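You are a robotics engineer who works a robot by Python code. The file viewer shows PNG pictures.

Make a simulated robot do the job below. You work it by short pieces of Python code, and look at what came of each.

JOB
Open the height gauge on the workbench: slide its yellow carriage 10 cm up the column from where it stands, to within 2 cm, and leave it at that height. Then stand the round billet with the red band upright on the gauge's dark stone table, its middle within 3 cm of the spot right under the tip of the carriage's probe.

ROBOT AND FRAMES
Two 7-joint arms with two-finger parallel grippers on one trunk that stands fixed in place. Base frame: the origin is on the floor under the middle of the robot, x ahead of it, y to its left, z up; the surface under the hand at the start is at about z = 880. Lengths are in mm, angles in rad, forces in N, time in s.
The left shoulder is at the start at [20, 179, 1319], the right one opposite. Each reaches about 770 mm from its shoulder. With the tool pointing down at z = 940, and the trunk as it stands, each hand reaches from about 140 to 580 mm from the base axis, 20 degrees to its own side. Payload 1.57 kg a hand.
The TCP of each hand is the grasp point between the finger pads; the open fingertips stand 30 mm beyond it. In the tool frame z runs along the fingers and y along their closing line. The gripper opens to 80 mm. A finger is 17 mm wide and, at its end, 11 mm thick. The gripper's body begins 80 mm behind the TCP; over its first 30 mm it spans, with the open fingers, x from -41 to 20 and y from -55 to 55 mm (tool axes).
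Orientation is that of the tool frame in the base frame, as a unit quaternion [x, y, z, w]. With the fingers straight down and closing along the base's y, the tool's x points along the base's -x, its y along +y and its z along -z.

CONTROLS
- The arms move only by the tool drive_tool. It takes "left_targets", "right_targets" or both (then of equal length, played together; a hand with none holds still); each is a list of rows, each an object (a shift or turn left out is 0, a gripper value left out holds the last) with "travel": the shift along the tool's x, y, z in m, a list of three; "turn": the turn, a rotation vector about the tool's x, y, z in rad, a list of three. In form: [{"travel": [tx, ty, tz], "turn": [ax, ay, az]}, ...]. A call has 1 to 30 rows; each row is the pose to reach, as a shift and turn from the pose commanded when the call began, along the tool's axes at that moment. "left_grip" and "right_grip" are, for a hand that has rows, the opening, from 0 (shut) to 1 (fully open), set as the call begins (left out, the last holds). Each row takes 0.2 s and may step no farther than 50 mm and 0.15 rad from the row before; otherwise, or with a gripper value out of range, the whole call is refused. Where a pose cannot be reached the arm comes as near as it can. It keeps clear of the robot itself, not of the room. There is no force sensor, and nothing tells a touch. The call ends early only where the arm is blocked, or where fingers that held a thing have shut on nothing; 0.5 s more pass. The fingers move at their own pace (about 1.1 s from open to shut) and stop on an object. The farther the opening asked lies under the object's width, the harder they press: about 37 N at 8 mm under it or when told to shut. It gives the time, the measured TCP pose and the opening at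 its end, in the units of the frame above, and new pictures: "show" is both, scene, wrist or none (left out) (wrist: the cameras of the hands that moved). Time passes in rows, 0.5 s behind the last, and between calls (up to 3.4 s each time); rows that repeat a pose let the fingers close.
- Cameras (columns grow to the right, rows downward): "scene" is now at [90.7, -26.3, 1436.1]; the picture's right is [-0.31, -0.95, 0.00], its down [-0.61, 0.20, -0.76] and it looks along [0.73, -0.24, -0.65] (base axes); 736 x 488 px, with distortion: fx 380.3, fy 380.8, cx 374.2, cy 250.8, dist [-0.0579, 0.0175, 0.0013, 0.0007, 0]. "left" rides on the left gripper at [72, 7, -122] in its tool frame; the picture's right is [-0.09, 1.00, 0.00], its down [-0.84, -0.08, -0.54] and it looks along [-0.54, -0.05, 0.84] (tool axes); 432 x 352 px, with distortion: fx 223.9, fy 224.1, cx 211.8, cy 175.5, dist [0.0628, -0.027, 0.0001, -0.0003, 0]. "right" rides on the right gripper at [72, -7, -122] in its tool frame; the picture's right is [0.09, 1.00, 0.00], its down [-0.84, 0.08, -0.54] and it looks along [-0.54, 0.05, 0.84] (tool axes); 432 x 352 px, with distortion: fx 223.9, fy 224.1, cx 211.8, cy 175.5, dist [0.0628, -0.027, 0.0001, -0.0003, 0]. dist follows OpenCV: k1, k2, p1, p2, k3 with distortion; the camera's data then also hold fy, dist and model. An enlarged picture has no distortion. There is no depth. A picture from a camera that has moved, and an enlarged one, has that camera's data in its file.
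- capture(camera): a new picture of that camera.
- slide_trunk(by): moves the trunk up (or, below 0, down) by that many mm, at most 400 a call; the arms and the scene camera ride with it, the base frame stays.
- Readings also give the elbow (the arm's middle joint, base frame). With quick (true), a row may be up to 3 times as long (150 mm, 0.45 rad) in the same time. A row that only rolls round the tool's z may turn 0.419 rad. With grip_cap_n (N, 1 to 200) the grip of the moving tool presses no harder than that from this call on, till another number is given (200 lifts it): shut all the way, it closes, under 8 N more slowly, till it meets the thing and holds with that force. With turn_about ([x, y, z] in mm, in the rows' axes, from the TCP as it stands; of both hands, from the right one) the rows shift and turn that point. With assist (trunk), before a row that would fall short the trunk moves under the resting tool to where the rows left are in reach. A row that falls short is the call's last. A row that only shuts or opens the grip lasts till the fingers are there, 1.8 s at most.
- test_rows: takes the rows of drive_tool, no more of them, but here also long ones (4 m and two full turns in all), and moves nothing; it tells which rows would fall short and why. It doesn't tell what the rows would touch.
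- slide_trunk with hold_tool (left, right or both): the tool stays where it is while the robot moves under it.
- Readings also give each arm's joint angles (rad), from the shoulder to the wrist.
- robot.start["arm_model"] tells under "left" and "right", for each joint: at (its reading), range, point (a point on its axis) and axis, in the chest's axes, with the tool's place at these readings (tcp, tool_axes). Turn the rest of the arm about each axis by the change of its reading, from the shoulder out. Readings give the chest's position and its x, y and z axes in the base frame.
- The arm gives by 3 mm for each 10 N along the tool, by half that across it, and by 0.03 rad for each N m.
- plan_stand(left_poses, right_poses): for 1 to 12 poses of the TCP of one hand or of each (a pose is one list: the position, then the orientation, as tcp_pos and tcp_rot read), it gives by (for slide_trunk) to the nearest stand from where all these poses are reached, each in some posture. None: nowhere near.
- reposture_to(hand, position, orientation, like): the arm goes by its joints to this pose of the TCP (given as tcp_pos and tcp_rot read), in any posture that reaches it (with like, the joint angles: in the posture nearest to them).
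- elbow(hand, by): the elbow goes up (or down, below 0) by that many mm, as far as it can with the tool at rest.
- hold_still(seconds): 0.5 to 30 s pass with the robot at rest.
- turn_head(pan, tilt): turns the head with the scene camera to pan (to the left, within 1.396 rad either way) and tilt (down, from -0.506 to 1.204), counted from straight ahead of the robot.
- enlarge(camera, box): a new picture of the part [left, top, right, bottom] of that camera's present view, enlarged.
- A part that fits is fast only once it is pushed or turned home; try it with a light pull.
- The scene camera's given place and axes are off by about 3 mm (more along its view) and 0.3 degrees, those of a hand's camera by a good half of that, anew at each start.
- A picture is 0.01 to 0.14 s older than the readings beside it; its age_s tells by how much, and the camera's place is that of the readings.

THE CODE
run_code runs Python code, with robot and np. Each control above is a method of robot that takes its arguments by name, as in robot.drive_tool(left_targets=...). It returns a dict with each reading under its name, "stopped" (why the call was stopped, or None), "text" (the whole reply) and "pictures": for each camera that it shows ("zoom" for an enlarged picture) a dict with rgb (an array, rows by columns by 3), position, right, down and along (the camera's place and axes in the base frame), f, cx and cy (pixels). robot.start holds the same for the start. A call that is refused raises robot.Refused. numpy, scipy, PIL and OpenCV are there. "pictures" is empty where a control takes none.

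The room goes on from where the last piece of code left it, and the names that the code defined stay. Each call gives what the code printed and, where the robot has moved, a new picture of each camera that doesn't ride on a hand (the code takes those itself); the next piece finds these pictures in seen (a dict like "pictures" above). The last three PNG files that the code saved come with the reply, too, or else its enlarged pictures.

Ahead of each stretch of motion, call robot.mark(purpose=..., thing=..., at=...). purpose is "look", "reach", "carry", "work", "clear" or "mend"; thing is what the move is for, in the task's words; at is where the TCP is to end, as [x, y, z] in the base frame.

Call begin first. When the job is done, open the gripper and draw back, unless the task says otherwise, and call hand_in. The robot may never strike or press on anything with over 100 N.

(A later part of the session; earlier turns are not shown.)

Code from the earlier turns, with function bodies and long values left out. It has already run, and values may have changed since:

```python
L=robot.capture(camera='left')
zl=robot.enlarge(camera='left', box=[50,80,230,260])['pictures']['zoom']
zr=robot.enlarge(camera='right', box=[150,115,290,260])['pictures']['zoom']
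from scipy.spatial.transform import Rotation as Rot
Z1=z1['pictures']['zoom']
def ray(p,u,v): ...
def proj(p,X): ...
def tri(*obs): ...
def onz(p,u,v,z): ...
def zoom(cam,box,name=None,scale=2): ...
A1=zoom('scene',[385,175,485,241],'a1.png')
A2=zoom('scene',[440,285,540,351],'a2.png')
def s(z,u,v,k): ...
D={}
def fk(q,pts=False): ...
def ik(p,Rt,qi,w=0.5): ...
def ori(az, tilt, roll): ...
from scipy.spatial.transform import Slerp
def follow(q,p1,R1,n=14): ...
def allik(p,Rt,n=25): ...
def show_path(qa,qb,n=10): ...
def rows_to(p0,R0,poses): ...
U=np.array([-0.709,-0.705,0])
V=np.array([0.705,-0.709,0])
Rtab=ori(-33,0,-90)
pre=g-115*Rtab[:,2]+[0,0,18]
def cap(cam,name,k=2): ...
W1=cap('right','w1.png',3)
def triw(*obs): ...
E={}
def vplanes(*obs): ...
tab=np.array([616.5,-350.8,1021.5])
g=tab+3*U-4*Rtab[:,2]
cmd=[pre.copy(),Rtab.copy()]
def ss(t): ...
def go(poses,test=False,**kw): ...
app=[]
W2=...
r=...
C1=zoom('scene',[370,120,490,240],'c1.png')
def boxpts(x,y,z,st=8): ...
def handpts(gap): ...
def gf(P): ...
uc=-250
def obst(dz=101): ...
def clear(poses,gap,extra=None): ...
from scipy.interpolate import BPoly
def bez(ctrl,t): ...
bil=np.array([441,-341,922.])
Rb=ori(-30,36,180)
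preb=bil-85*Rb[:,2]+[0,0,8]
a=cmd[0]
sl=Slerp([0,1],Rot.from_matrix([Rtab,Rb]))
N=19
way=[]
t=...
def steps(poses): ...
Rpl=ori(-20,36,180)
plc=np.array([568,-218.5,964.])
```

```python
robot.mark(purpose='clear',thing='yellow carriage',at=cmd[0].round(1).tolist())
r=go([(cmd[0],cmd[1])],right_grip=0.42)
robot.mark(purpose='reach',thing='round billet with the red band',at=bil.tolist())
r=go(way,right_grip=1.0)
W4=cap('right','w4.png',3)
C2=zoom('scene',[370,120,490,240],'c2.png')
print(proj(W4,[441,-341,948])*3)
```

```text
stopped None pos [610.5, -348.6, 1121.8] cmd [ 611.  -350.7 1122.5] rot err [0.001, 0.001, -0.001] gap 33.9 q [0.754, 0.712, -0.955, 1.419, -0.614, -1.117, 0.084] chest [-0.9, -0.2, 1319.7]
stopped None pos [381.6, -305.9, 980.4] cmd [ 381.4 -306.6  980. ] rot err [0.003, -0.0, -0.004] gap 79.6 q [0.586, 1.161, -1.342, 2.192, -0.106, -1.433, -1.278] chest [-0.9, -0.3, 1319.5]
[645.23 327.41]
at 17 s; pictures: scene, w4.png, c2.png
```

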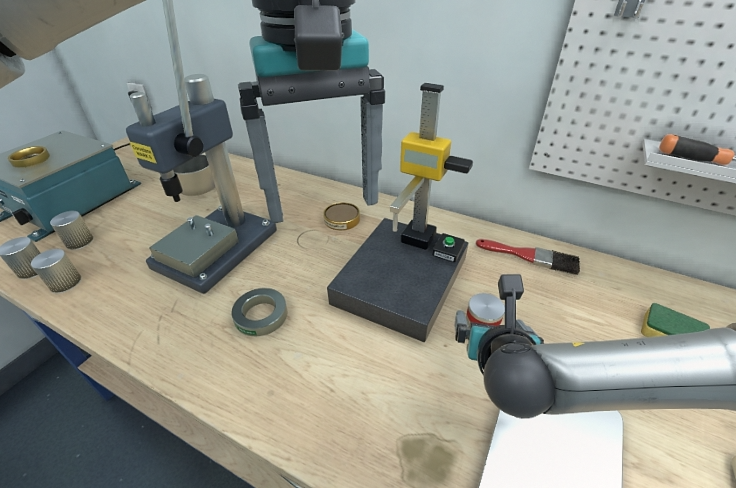

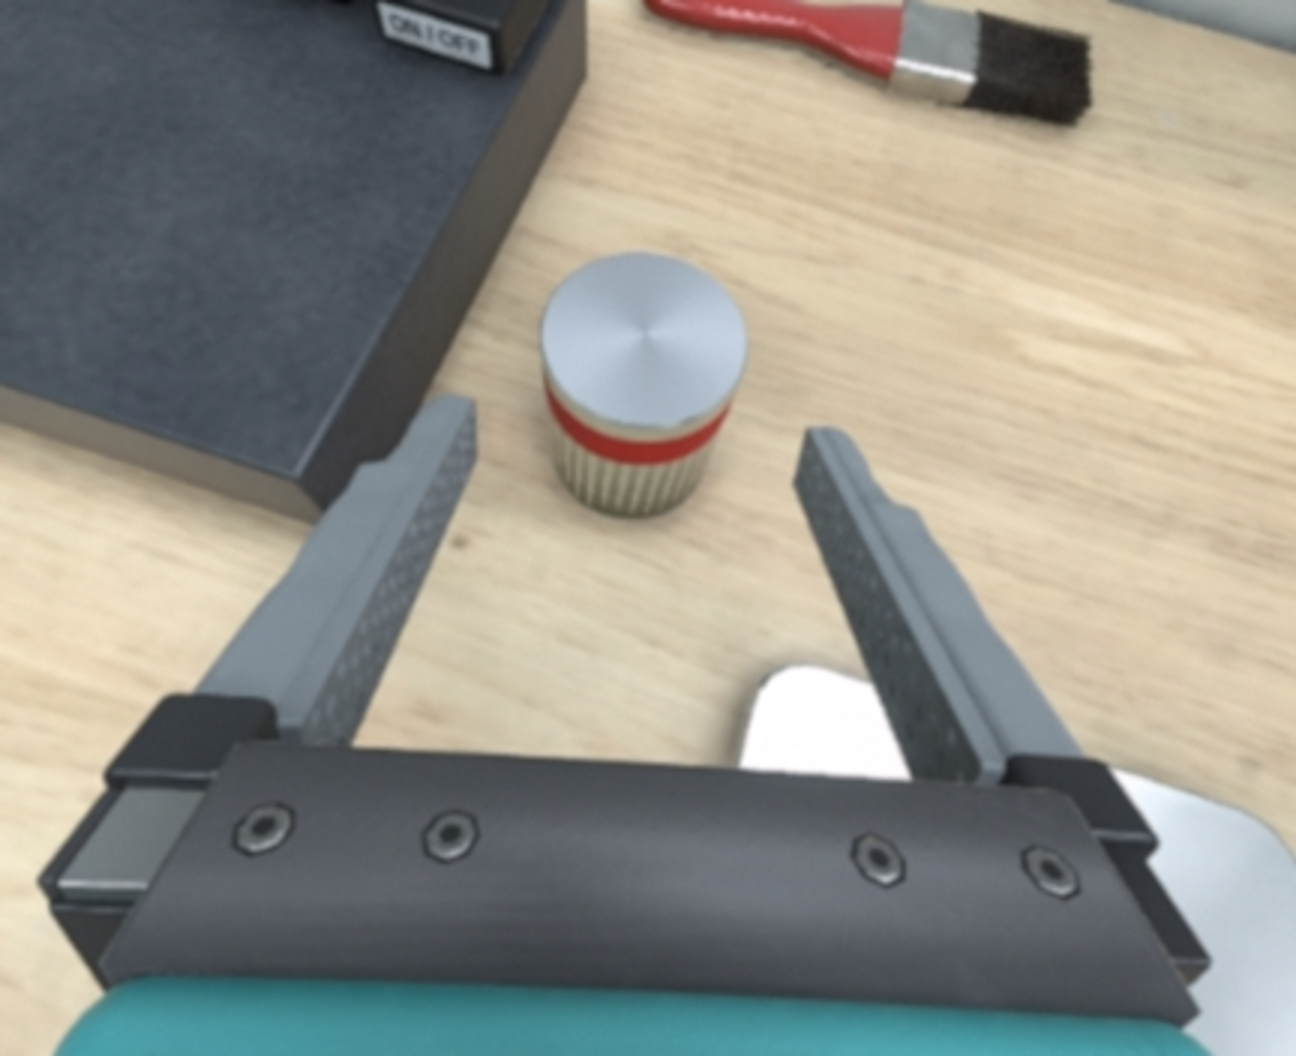

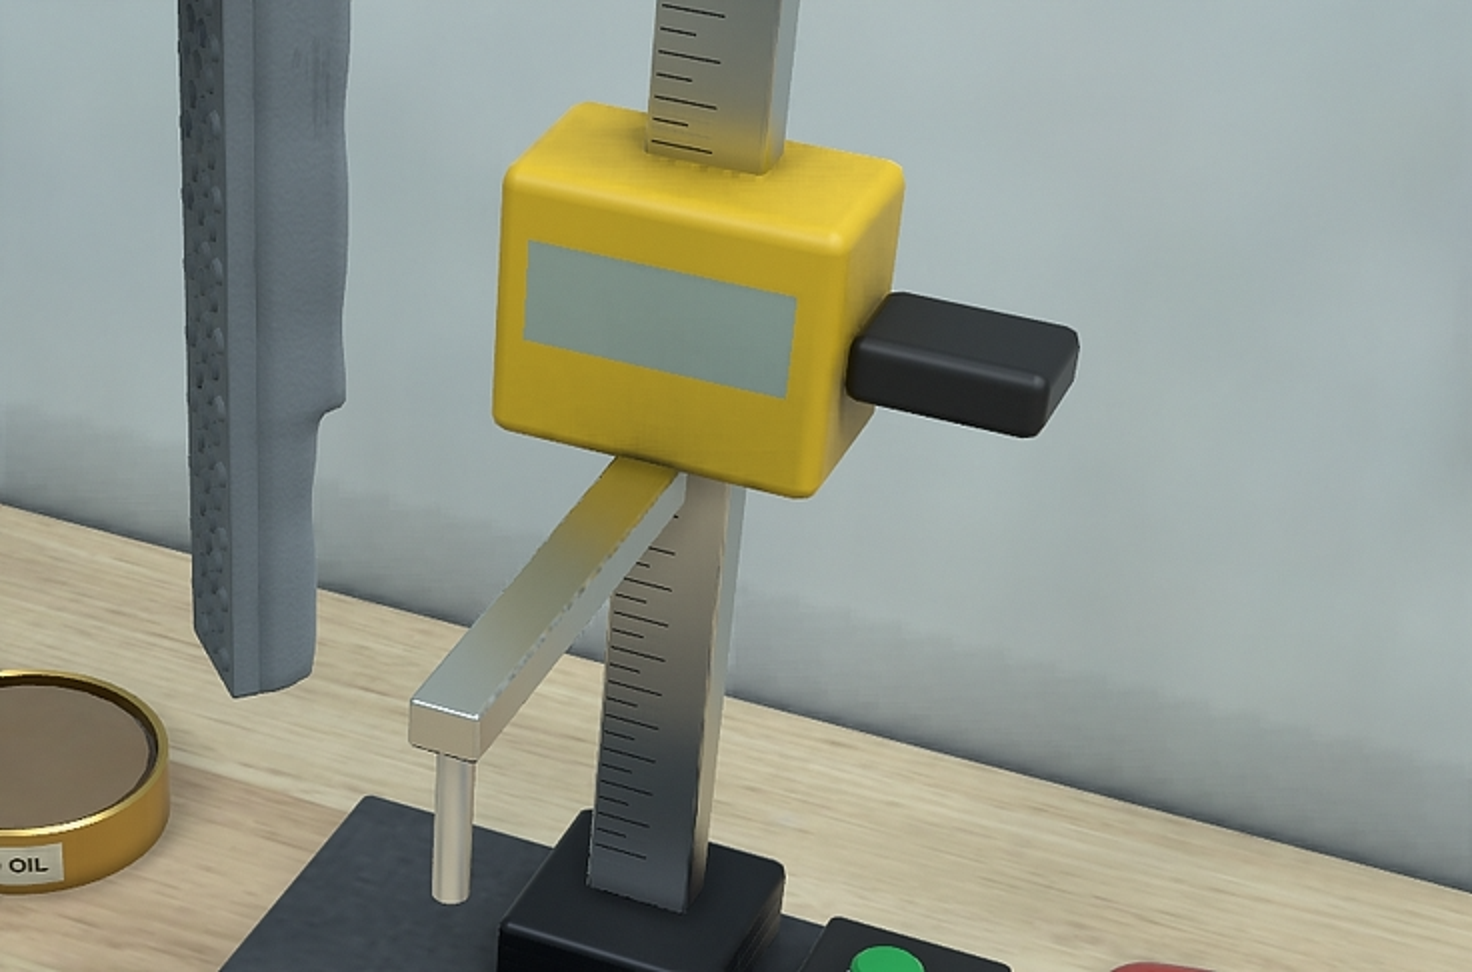

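```python
F1=zoom('right',[80,70,260,190],'f1.png',3)
F2=zoom('scene',[390,295,470,348],'f2.png',2)
print('billet top',triw(s(A2,685,308,2),(zl,94,70),(zr,156,76),s(W4,645,337,3)))
print('table FR top',triw((Z1,385,421),(zl,205,66),(zr,248,82),s(W4,298,477,3)))
print('table BR bot',triw((zr,100,175),s(W1,1072,226,3),s(W2,1258,303,3),s(W4,587,77,3)))
print('table BR top',triw((Z1,489,211),(zr,97,193),s(W1,953,218,3),s(W2,1057,287,3)))
print('knot',triw(s(A2,75,885,2),s(W4,460,541,3),s(L['pictures']['left'],249,200,2)))
```

```text
billet top (array([ 436.9, -337.7,  951.8]), [2.0, 1.7, 1.3, 0.7])
table FR top (array([ 449.2, -235. ,  927.3]), [2.3, 2.4, 3.4, 0.3])
table BR bot (array([ 620.3, -406.4,  883.7]), [2.6, 0.7, 1.1, 2.1])
table BR top (array([ 617.9, -404.5,  931.4]), [3.5, 1.0, 0.6, 0.2])
knot (array([ 431.6, -267.6,  879.3]), [0.4, 0.6, 1.2])
at 17 s; pictures: f1.png, f2.png
```

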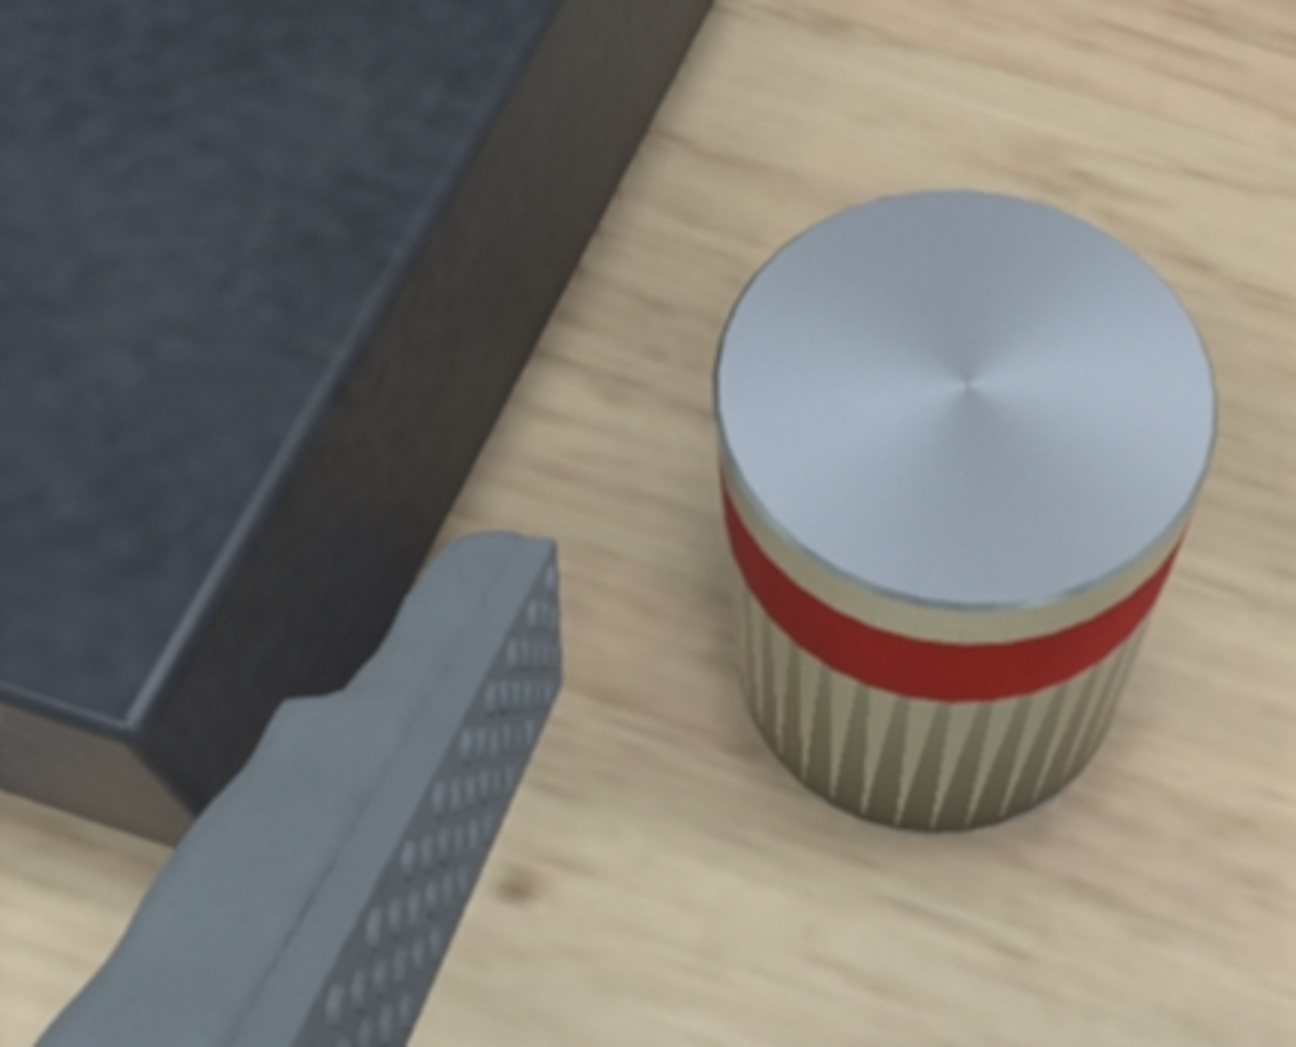

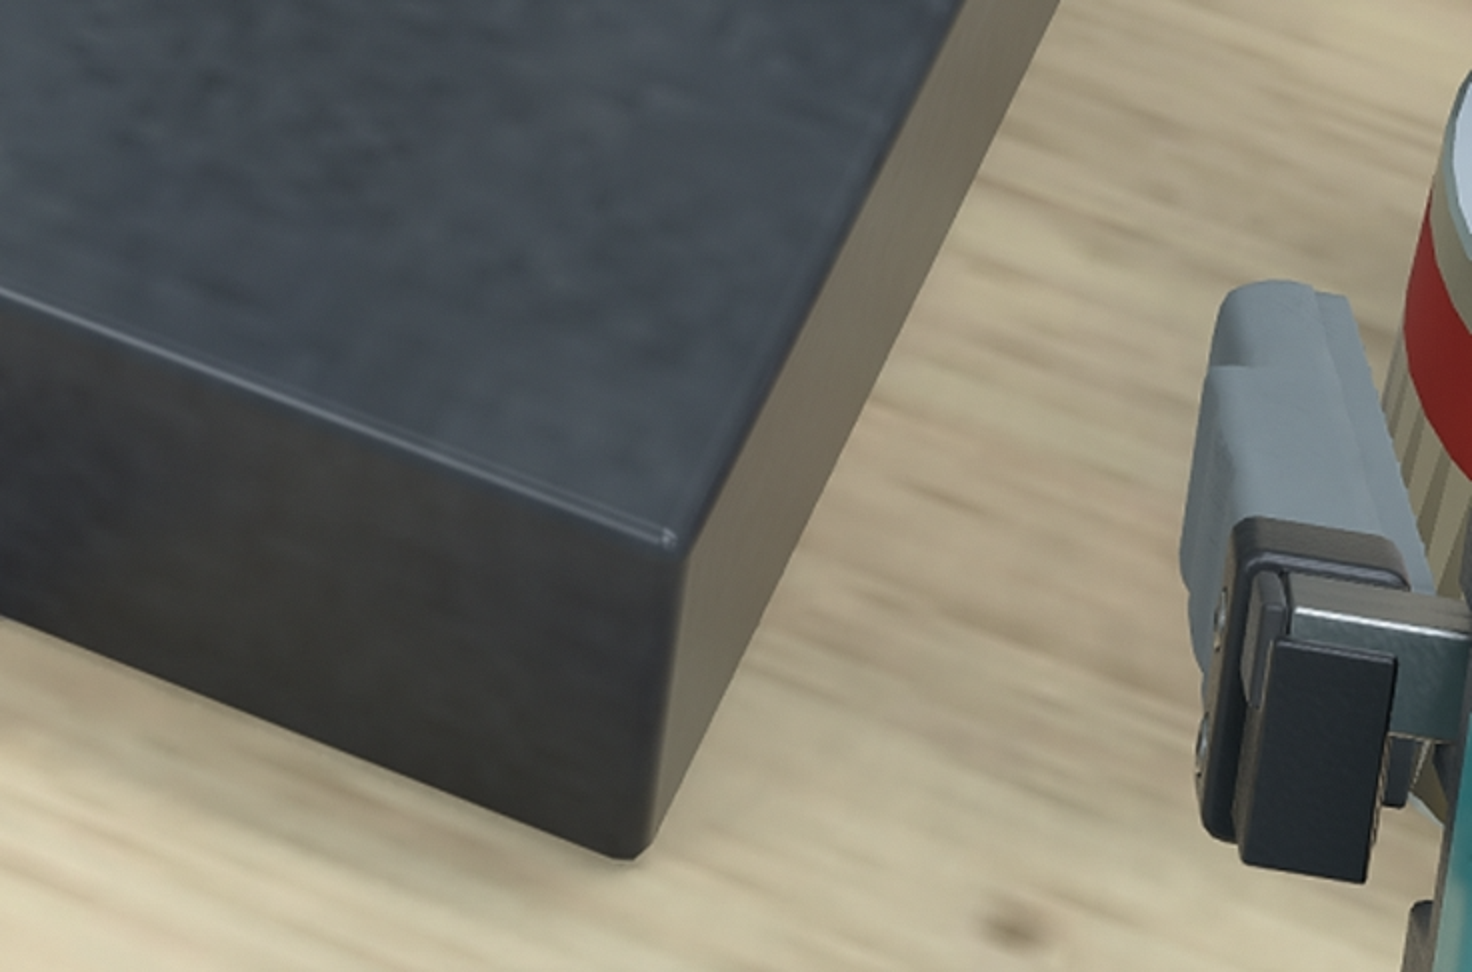

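```python
def height(z,k,b1,b2,tops,zb=880):
    a=onz(*s(z,*b1,k),zb);b=onz(*s(z,*b2,k),zb);n=np.cross(b-a,[0,0,1]);n/=np.linalg.norm(n);out=[]
    for t in tops:
        o,d=ray(*s(z,*t,k));out.append((o+d*((a-o)@n)/(d@n))[2]-zb)
    return np.round(out,1),a,b
print(height(F2,2,(0,615),(600,850),[(0,293),(350,421),(650,540)]))
print(height(F2,2,(660,828),(1058,0),[(700,515),(830,262),(962,0)]))
print(height(F1,3,(430,548),(715,0),[(150,718),(350,365),(560,0)]))
for zt in (945,948,951):
    c=onz(*s(F1,967,385,3),zt)
    print(zt,c,[round(np.linalg.norm((onz(*s(F1,u,v,3),zt)-c)[:2]),1) for u,v in ((714,380),(1217,410),(960,189))],
      [round(np.linalg.norm((onz(*s(F1,u,v,3),880)-c)[:2]),1) for u,v in ((935,829),(803,783),(1065,790))])
```

```text
(array([48.1, 48.5, 47.5]), array([ 496.8, -188.3,  880. ]), array([ 452.1, -234. ,  880. ]))
(array([49.7, 47.8, 46.7]), array([ 452.7, -240.6,  880. ]), array([ 539.8, -326.6,  880. ]))
(array([46.1, 46.3, 45.8]), array([ 489.3, -276.2,  880. ]), array([ 577.7, -364.8,  880. ]))
945 [ 441.1 -341.   945. ] [np.float64(30.4), np.float64(30.7), np.float64(30.1)] [np.float64(32.1), np.float64(31.9), np.float64(32.3)]
948 [ 439.2 -339.7  948. ] [np.float64(29.9), np.float64(30.1), np.float64(29.6)] [np.float64(29.8), np.float64(30.0), np.float64(30.8)]
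951 [ 437.3 -338.5  951. ] [np.float64(29.3), np.float64(29.5), np.float64(29.0)] [np.float64(27.6), np.float64(28.2), np.float64(29.3)]
at 17 s; pictures: none, as the robot has not moved
```

```python
bc=np.array([439.2,-339.7,920.])
bil=bc-3*Rb[:,2]
a=cmd[0]
app=[(a+(bil-a)*ss(t),Rb) for t in np.linspace(0,1,8)[1:]]
print(steps(app),clear(app,80))
robot.mark(purpose='reach',thing='round billet with the red band',at=bil.round(1).tolist())
r=go(app)
if r['stopped'] is None:
    r=go([(bil,Rb)],right_grip=0.0,grip_cap_n=200)
W5=cap('right','w5.png',3)
```

```text
(np.float64(18.431236597322556), 1.1420259065130128e-16) {('fing', 'table'): (19.9, 6), ('fing', 'bench'): (16.8, 6), ('body', 'scale'): (20.6, 6), ('fing', 'scale'): (44.6, 6)}
stopped None pos [436.9, -338.6, 922.2] cmd [ 437.1 -338.5  921.8] rot err [0.004, -0.003, -0.003] gap 79.6 q [0.6, 1.038, -1.339, 1.806, -0.122, -1.166, -1.269] chest [-0.9, -0.3, 1319.5]
stopped None pos [437.0, -338.5, 922.1] cmd [ 437.1 -338.5  921.8] rot err [-0.003, -0.001, -0.002] gap 60.2 q [0.6, 1.035, -1.339, 1.805, -0.124, -1.171, -1.274] chest [-0.9, -0.3, 1319.5]
at 20 s; pictures: scene, w5.png
```

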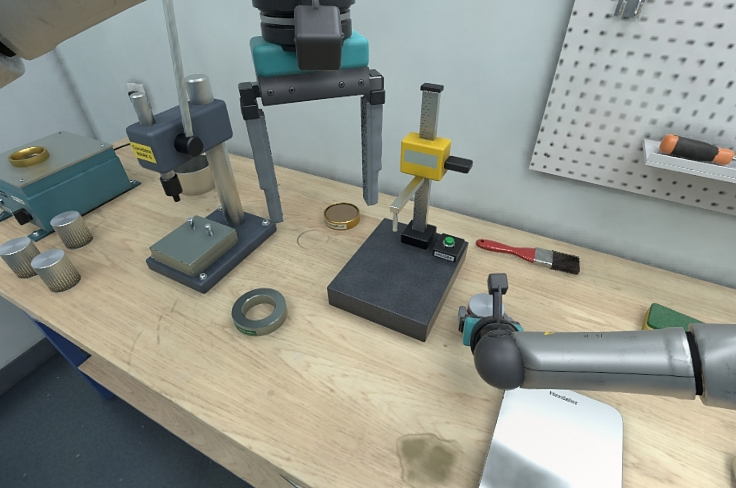

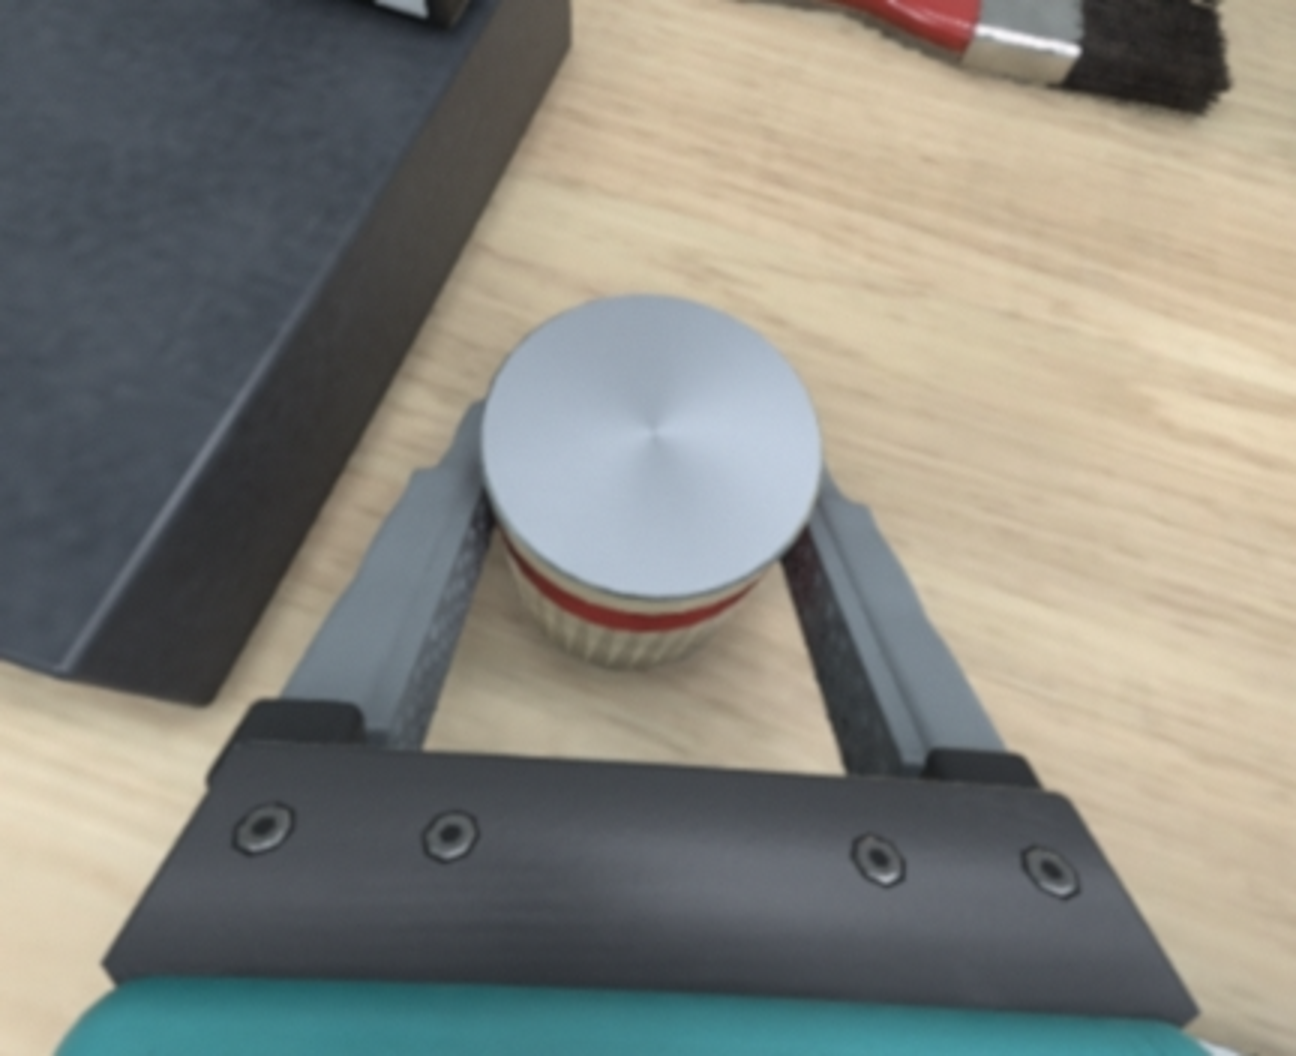

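```python
ctop=onz(*s(W5,656,432,3),948);print(ctop)
off=Rb.T@(np.r_[ctop[:2],880]-bil)   # billet foot in the tool frame
th=np.linspace(0,2*np.pi,24,endpoint=False)
load=np.array([[ctop[0]+rr*np.cos(t),ctop[1]+rr*np.sin(t),z] for t in th for z in (880,914,948) for rr in (5,18,30)]);load=(load-bil)@Rb
_ob=obst
def obst(dz=101):
    o=_ob(dz);o['table']=((-350,-151),(484,732),(880,927));return o
Rpl=ori(-22,36,180)
plc=np.array([568.5,-218.5,926.5])-Rpl@off
a=bil;hz=66
ts=np.linspace(0,1,19)[1:];sl=Slerp([0,1],Rot.from_matrix([Rb,Rpl]));carry=[]
for t in ts:
    k=ss(np.clip((t-0.17)/0.66,0,1))
    p=a+(plc-a)*k
    p[2]=a[2]+hz*ss(min(1,t/0.36))-(a[2]+hz-plc[2])*ss(np.clip((t-0.68)/0.32,0,1))
    carry.append((p,sl(k).as_matrix()))
print(plc,steps(carry));print(clear(carry[:13],60,load));print(clear(carry[13:],60,load))
back=[(plc+bez([[0,0,0],-60*Rpl[:,2]*[1,1,0.35],-140*Rpl[:,2]*[1,1,0.8],-185*Rpl[:,2]*[1,1,1]+[0,-60,0]],ss(t)),Rpl) for t in np.linspace(0,1,11)[1:]]
print(back[-1][0],clear(back,80))
go(carry+back,test=True)
```

```text
[ 438.3 -339.4  948. ]
[ 567.18 -217.76  968.26] (np.float64(22.196360099973734), 0.017463037103435698)
{('fing', 'table'): (28.6, 1), ('fing', 'bench'): (21.1, 0), ('body', 'scale'): (24.8, 0), ('load', 'bench'): (4.2, 0), ('load', 'table'): (18.1, 12), ('load', 'probe'): (23.0, 11), ('fing', 'probe'): (36.8, 11), ('cam', 'bar'): (45.0, 12)}
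{('fing', 'table'): (16.3, 4), ('fing', 'probe'): (41.8, 0), ('cam', 'bar'): (29.8, 4), ('load', 'table'): (0.0, 4), ('load', 'probe'): (27.3, 0), ('cam', 'probe'): (40.0, 4)}
[ 428.41 -221.7  1077.  ] {('fing', 'table'): (17.5, 0), ('cam', 'bar'): (33.7, 0), ('cam', 'probe'): (44.0, 0)}
every row is in reach
at 20 s; pictures: scene
```

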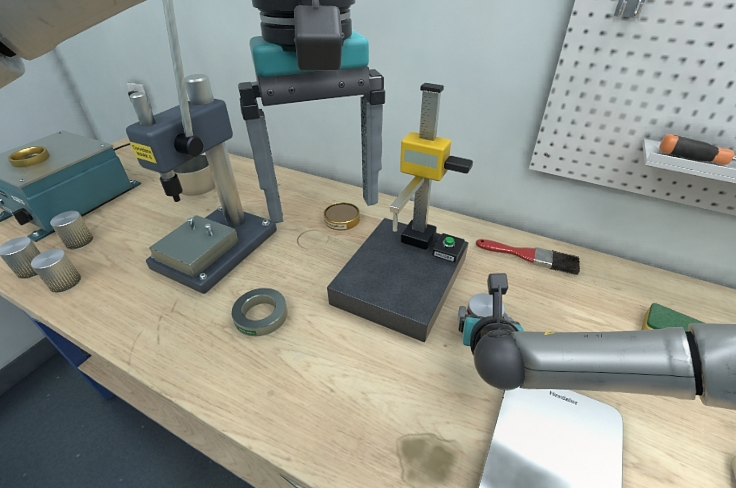

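```python
robot.mark(purpose='carry',thing='round billet with the red band',at=plc.round(1).tolist())
r=go(carry)
W6=cap('right','w6.png',3)
G1=zoom('scene',[330,190,470,320],'g1.png')
```

```text
stopped None pos [567.8, -218.4, 970.5] cmd [ 567.2 -217.8  968.3] rot err [-0.004, -0.001, -0.004] gap 60.2 q [0.869, 0.634, -1.293, 1.487, 0.056, -1.169, -1.613] chest [-1.0, -0.4, 1319.5]
at 24 s; pictures: scene, w6.png, g1.png
```

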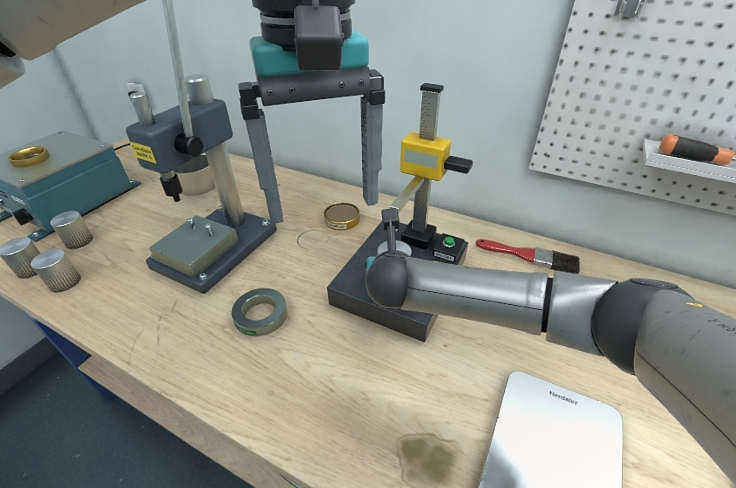

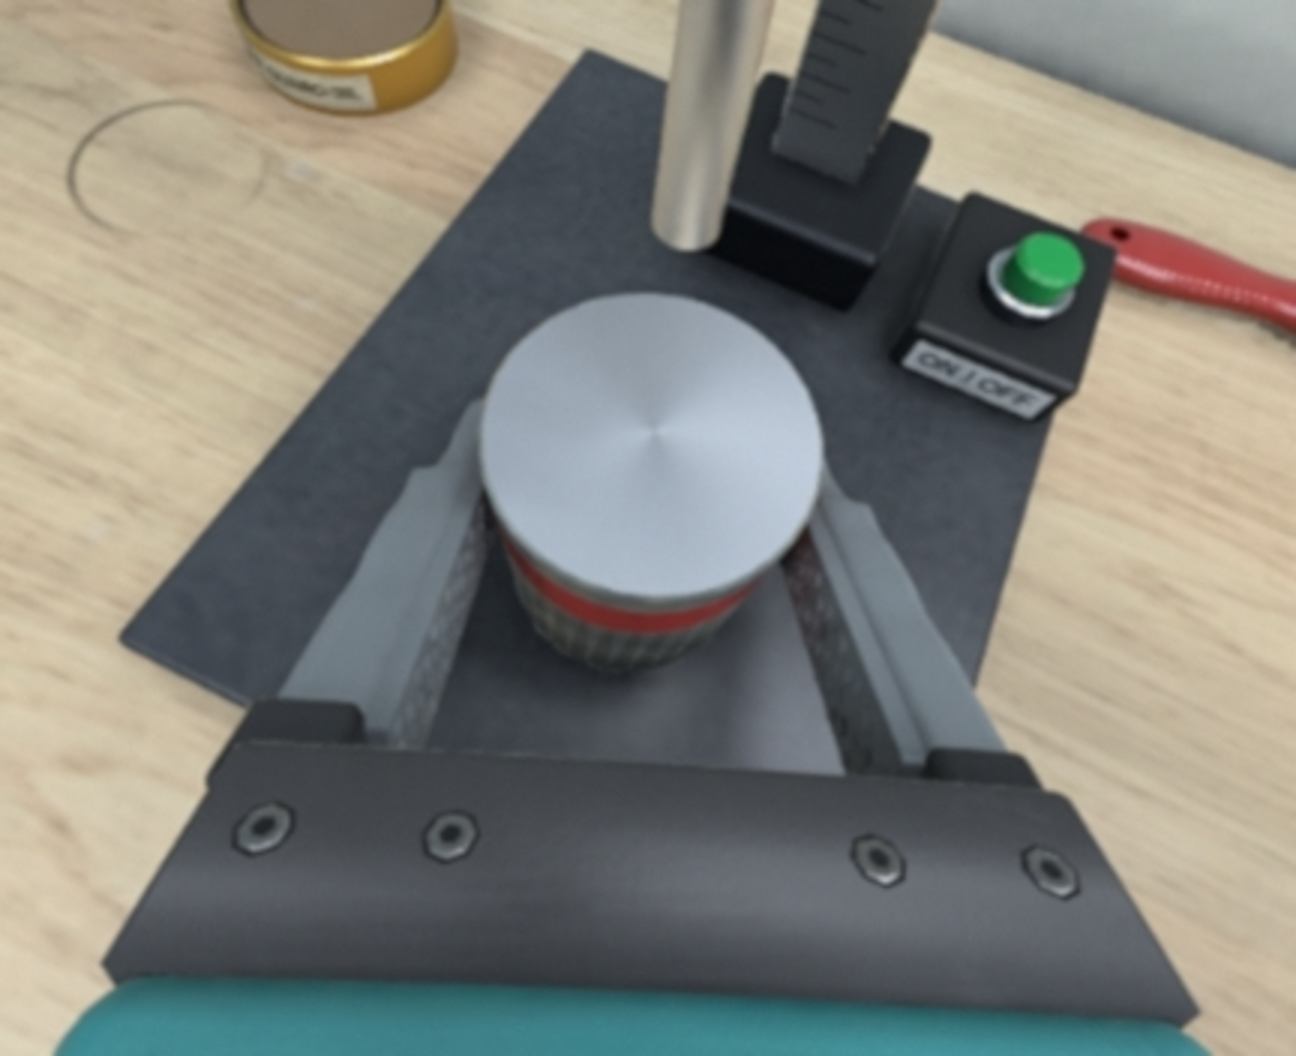

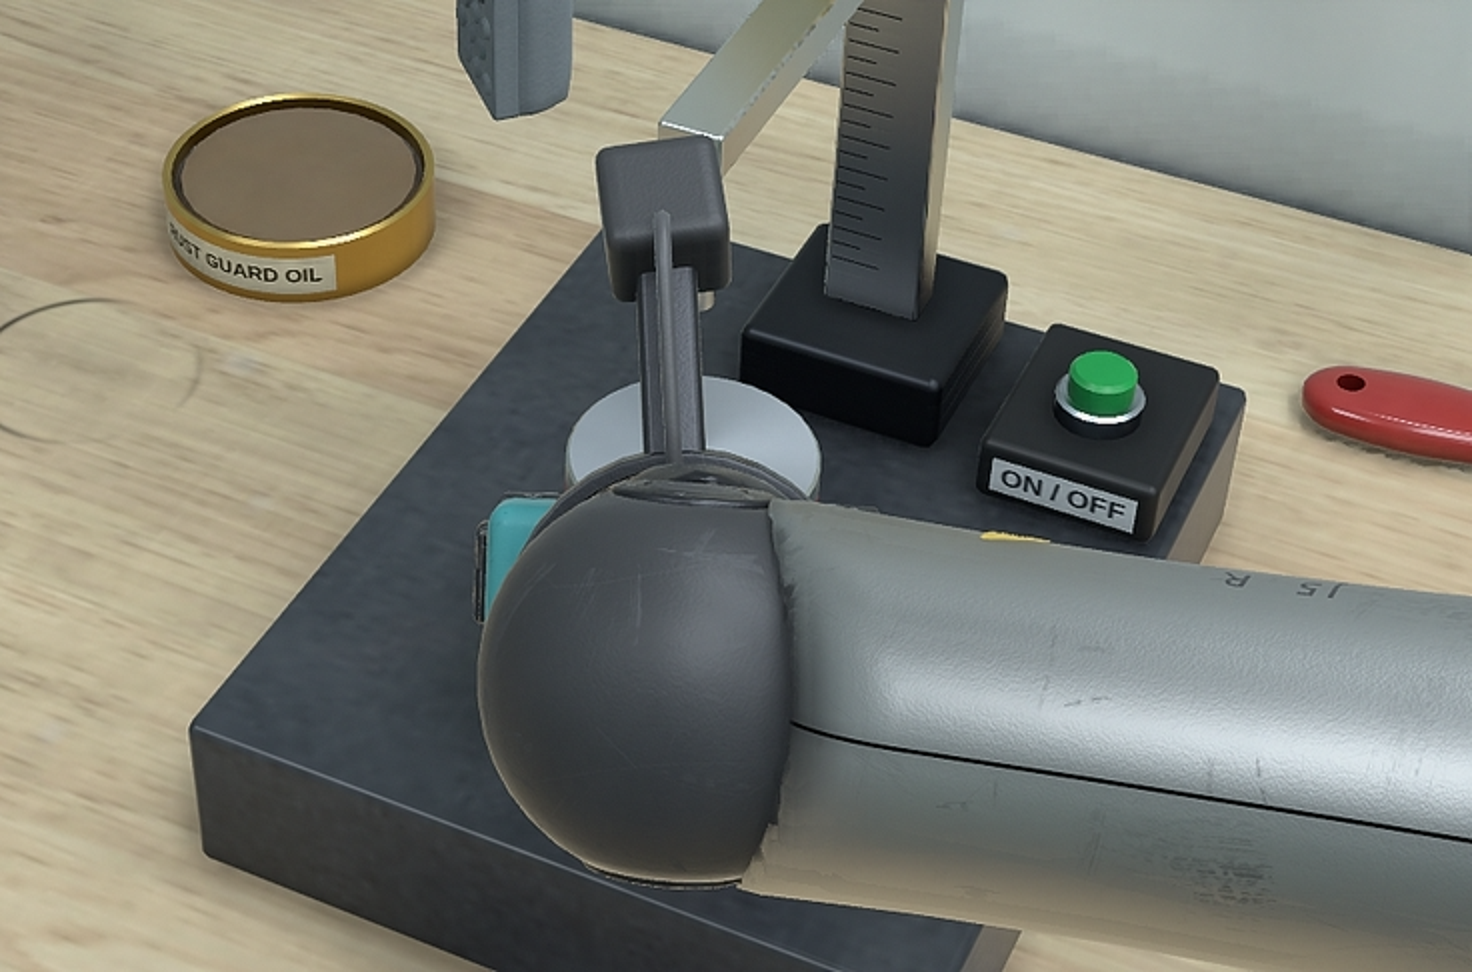

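```python
tip=triw(s(C2,450,897,2),s(W6,686,224,3));print('tip',tip,'billet',onz(*s(W6,656,432,3),996.4))
end=np.array([435,-255,1045.])
back=[(bez([plc,plc-70*Rpl[:,2]*[1,1,0.45],plc-140*Rpl[:,2]*[1,1,0.6],end],ss(t)),Rpl) for t in np.linspace(0,1,11)[1:]]
H=handpts(80)['fing']
print('finger-billet gap',min(np.linalg.norm((H@Rm.T+p)[:,:2]-[569,-219],axis=1).min()-30 for p,Rm in back),clear(back,80),steps(back))
t=go(back,test=True)
if 'short' not in t and np.linalg.norm(tip[0][:2]-[569,-219])<12:
    robot.mark(purpose='clear',thing='round billet with the red band',at=end.tolist())
    r=go([(cmd[0],cmd[1])],right_grip=1.0)
    r=go(back)
    W7=cap('right','w7.png',3)
    C3=zoom('scene',[370,120,490,240],'c3.png')
    G2=zoom('scene',[330,190,470,320],'g2.png')
```

```text
tip (array([ 570.5, -218.4, 1043. ]), [1.2, 0.2]) billet [ 569.8 -219.4  996.4]
finger-billet gap 9.535407928169327 {('fing', 'table'): (17.9, 0), ('cam', 'bar'): (34.5, 0), ('cam', 'probe'): (44.7, 0)} (np.float64(24.241539310454733), 1.3176044011877402e-16)
every row is in reach
stopped None pos [568.0, -218.2, 968.0] cmd [ 567.2 -217.8  968.3] rot err [-0.004, -0.001, -0.004] gap 80.0 q [0.866, 0.63, -1.295, 1.478, 0.049, -1.162, -1.607] chest [-1.0, -0.3, 1319.4]
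stopped None pos [434.8, -252.9, 1044.9] cmd [ 435. -255. 1045.] rot err [-0.002, -0.001, -0.003] gap 80.0 q [0.785, 1.059, -1.276, 2.225, 0.086, -1.477, -1.525] chest [-0.9, -0.3, 1320.1]
at 27 s; pictures: scene, w7.png, c3.png, g2.png
```

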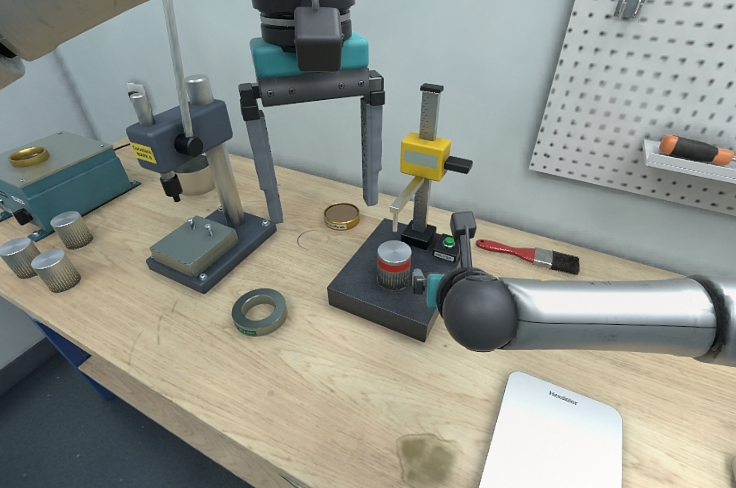

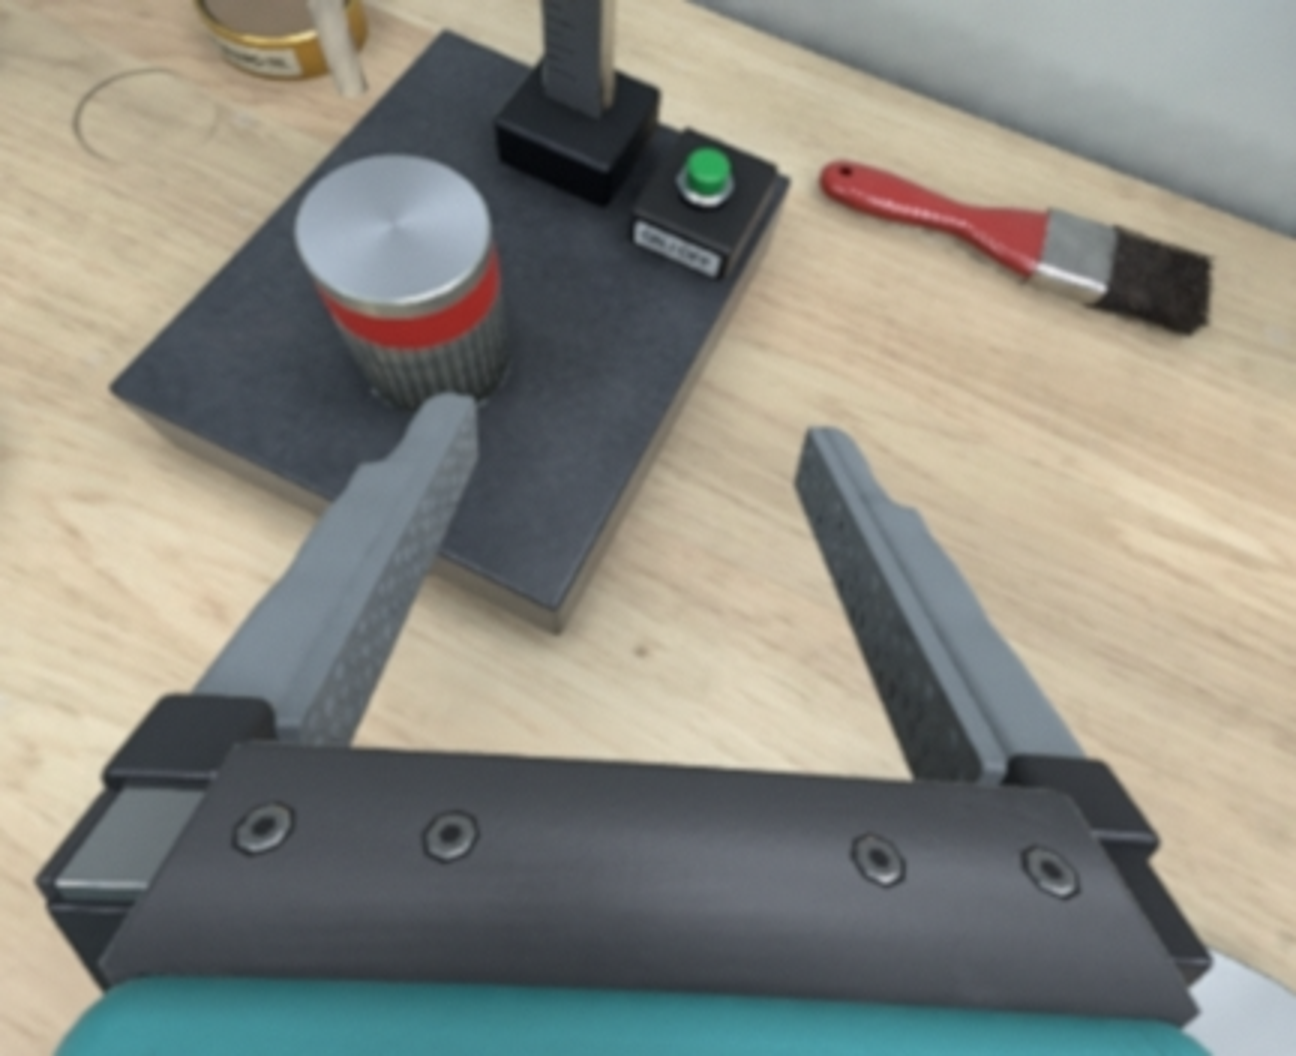

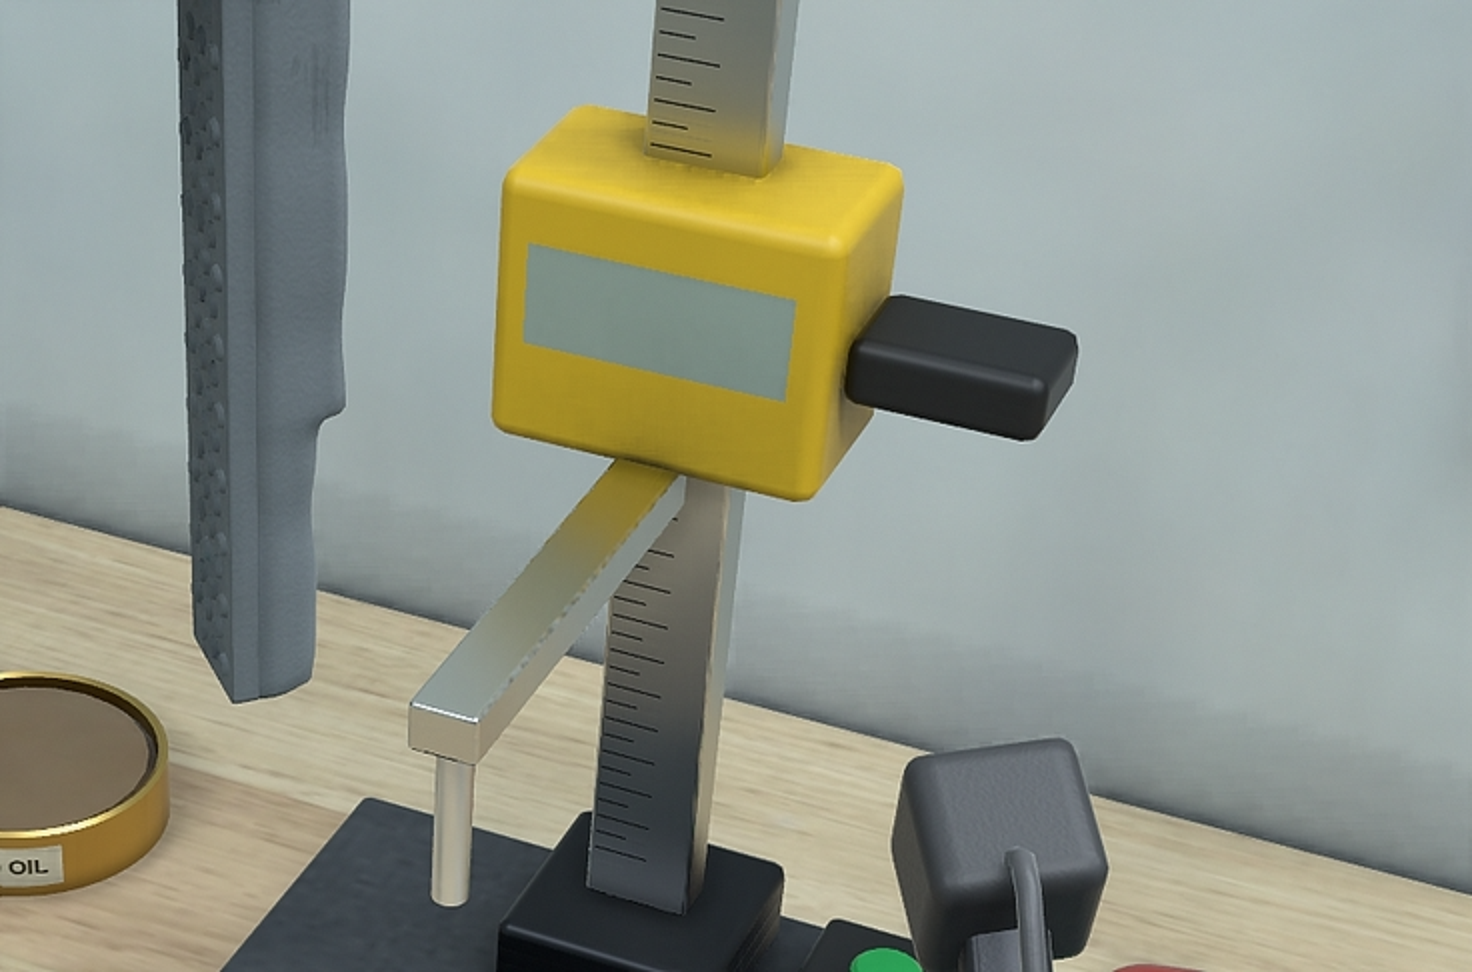

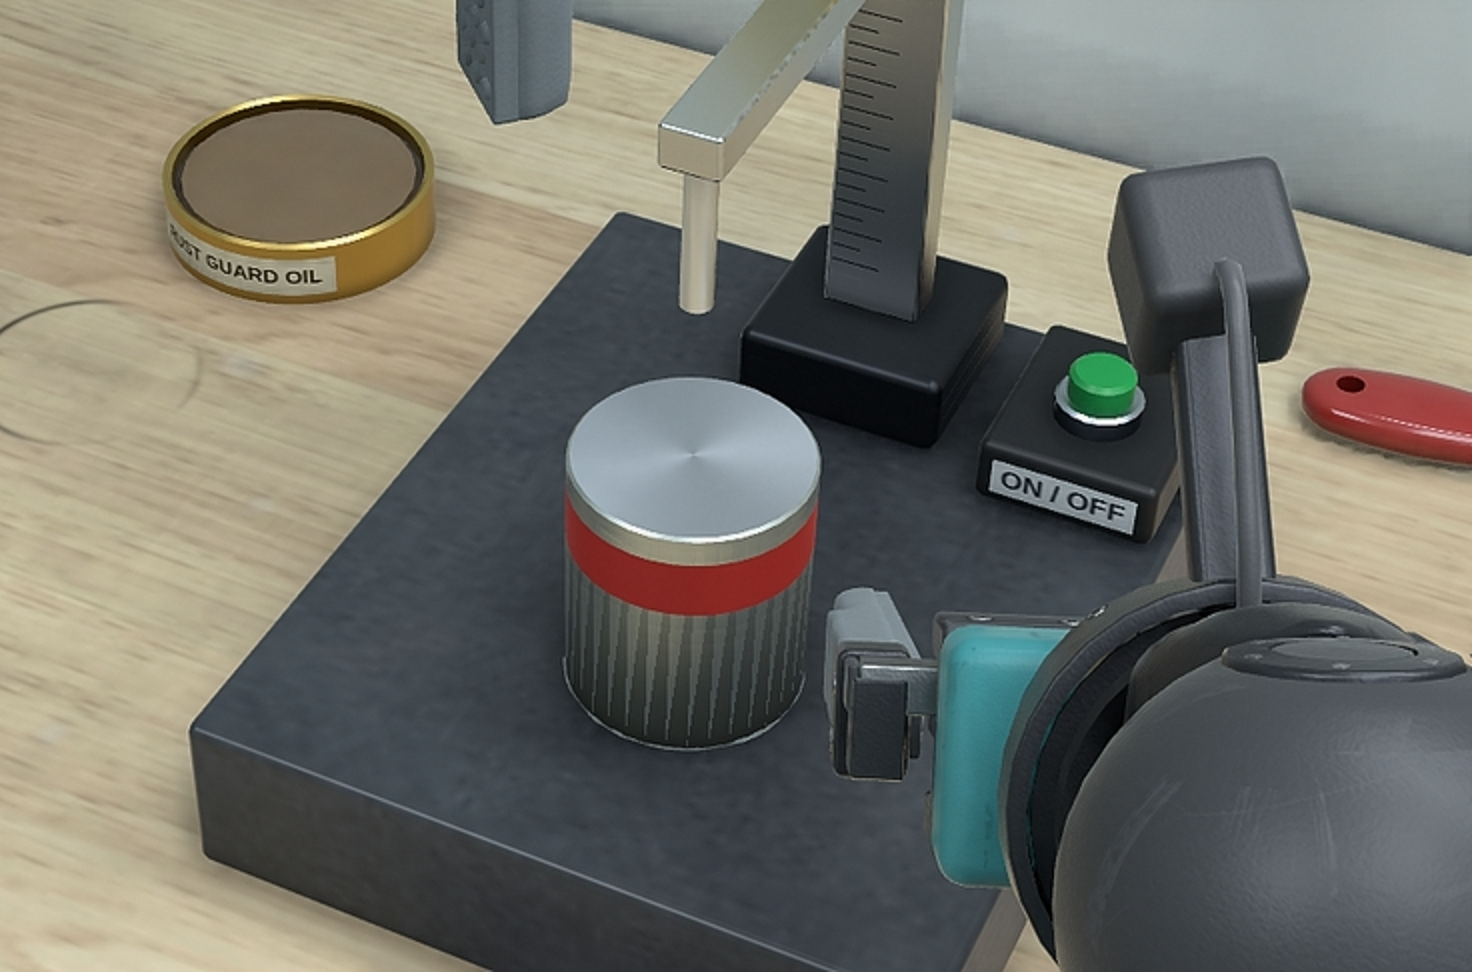

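```python
b=triw(s(G2,693,455,2),s(W7,396,226,3));t=triw(s(G2,697,305,2),s(W7,352,88,3),s(W6,686,224,3));print(b,t,np.linalg.norm((b[0]-t[0])[:2]))
def zat(o,xy):
    c,d=ray(*o);return c[2]+d[2]*((xy-c[:2])@d[:2])/(d[:2]@d[:2])
xy=E['dTR'][0][:2];print('rise',zat(s(C3,796,300,2),xy)-zat(s(A1,693,464,2),xy))
```

```text
(array([ 569.7, -220.7,  997.2]), [1.9, 0.5]) (array([ 575.3, -221. , 1038.2]), [1.9, 0.2, 0.5]) 5.6080299571238905
rise 101.42986412053097
at 27 s; pictures: none, as the robot has not moved
```

Request:
hand_in()

```text
Handed in.
```

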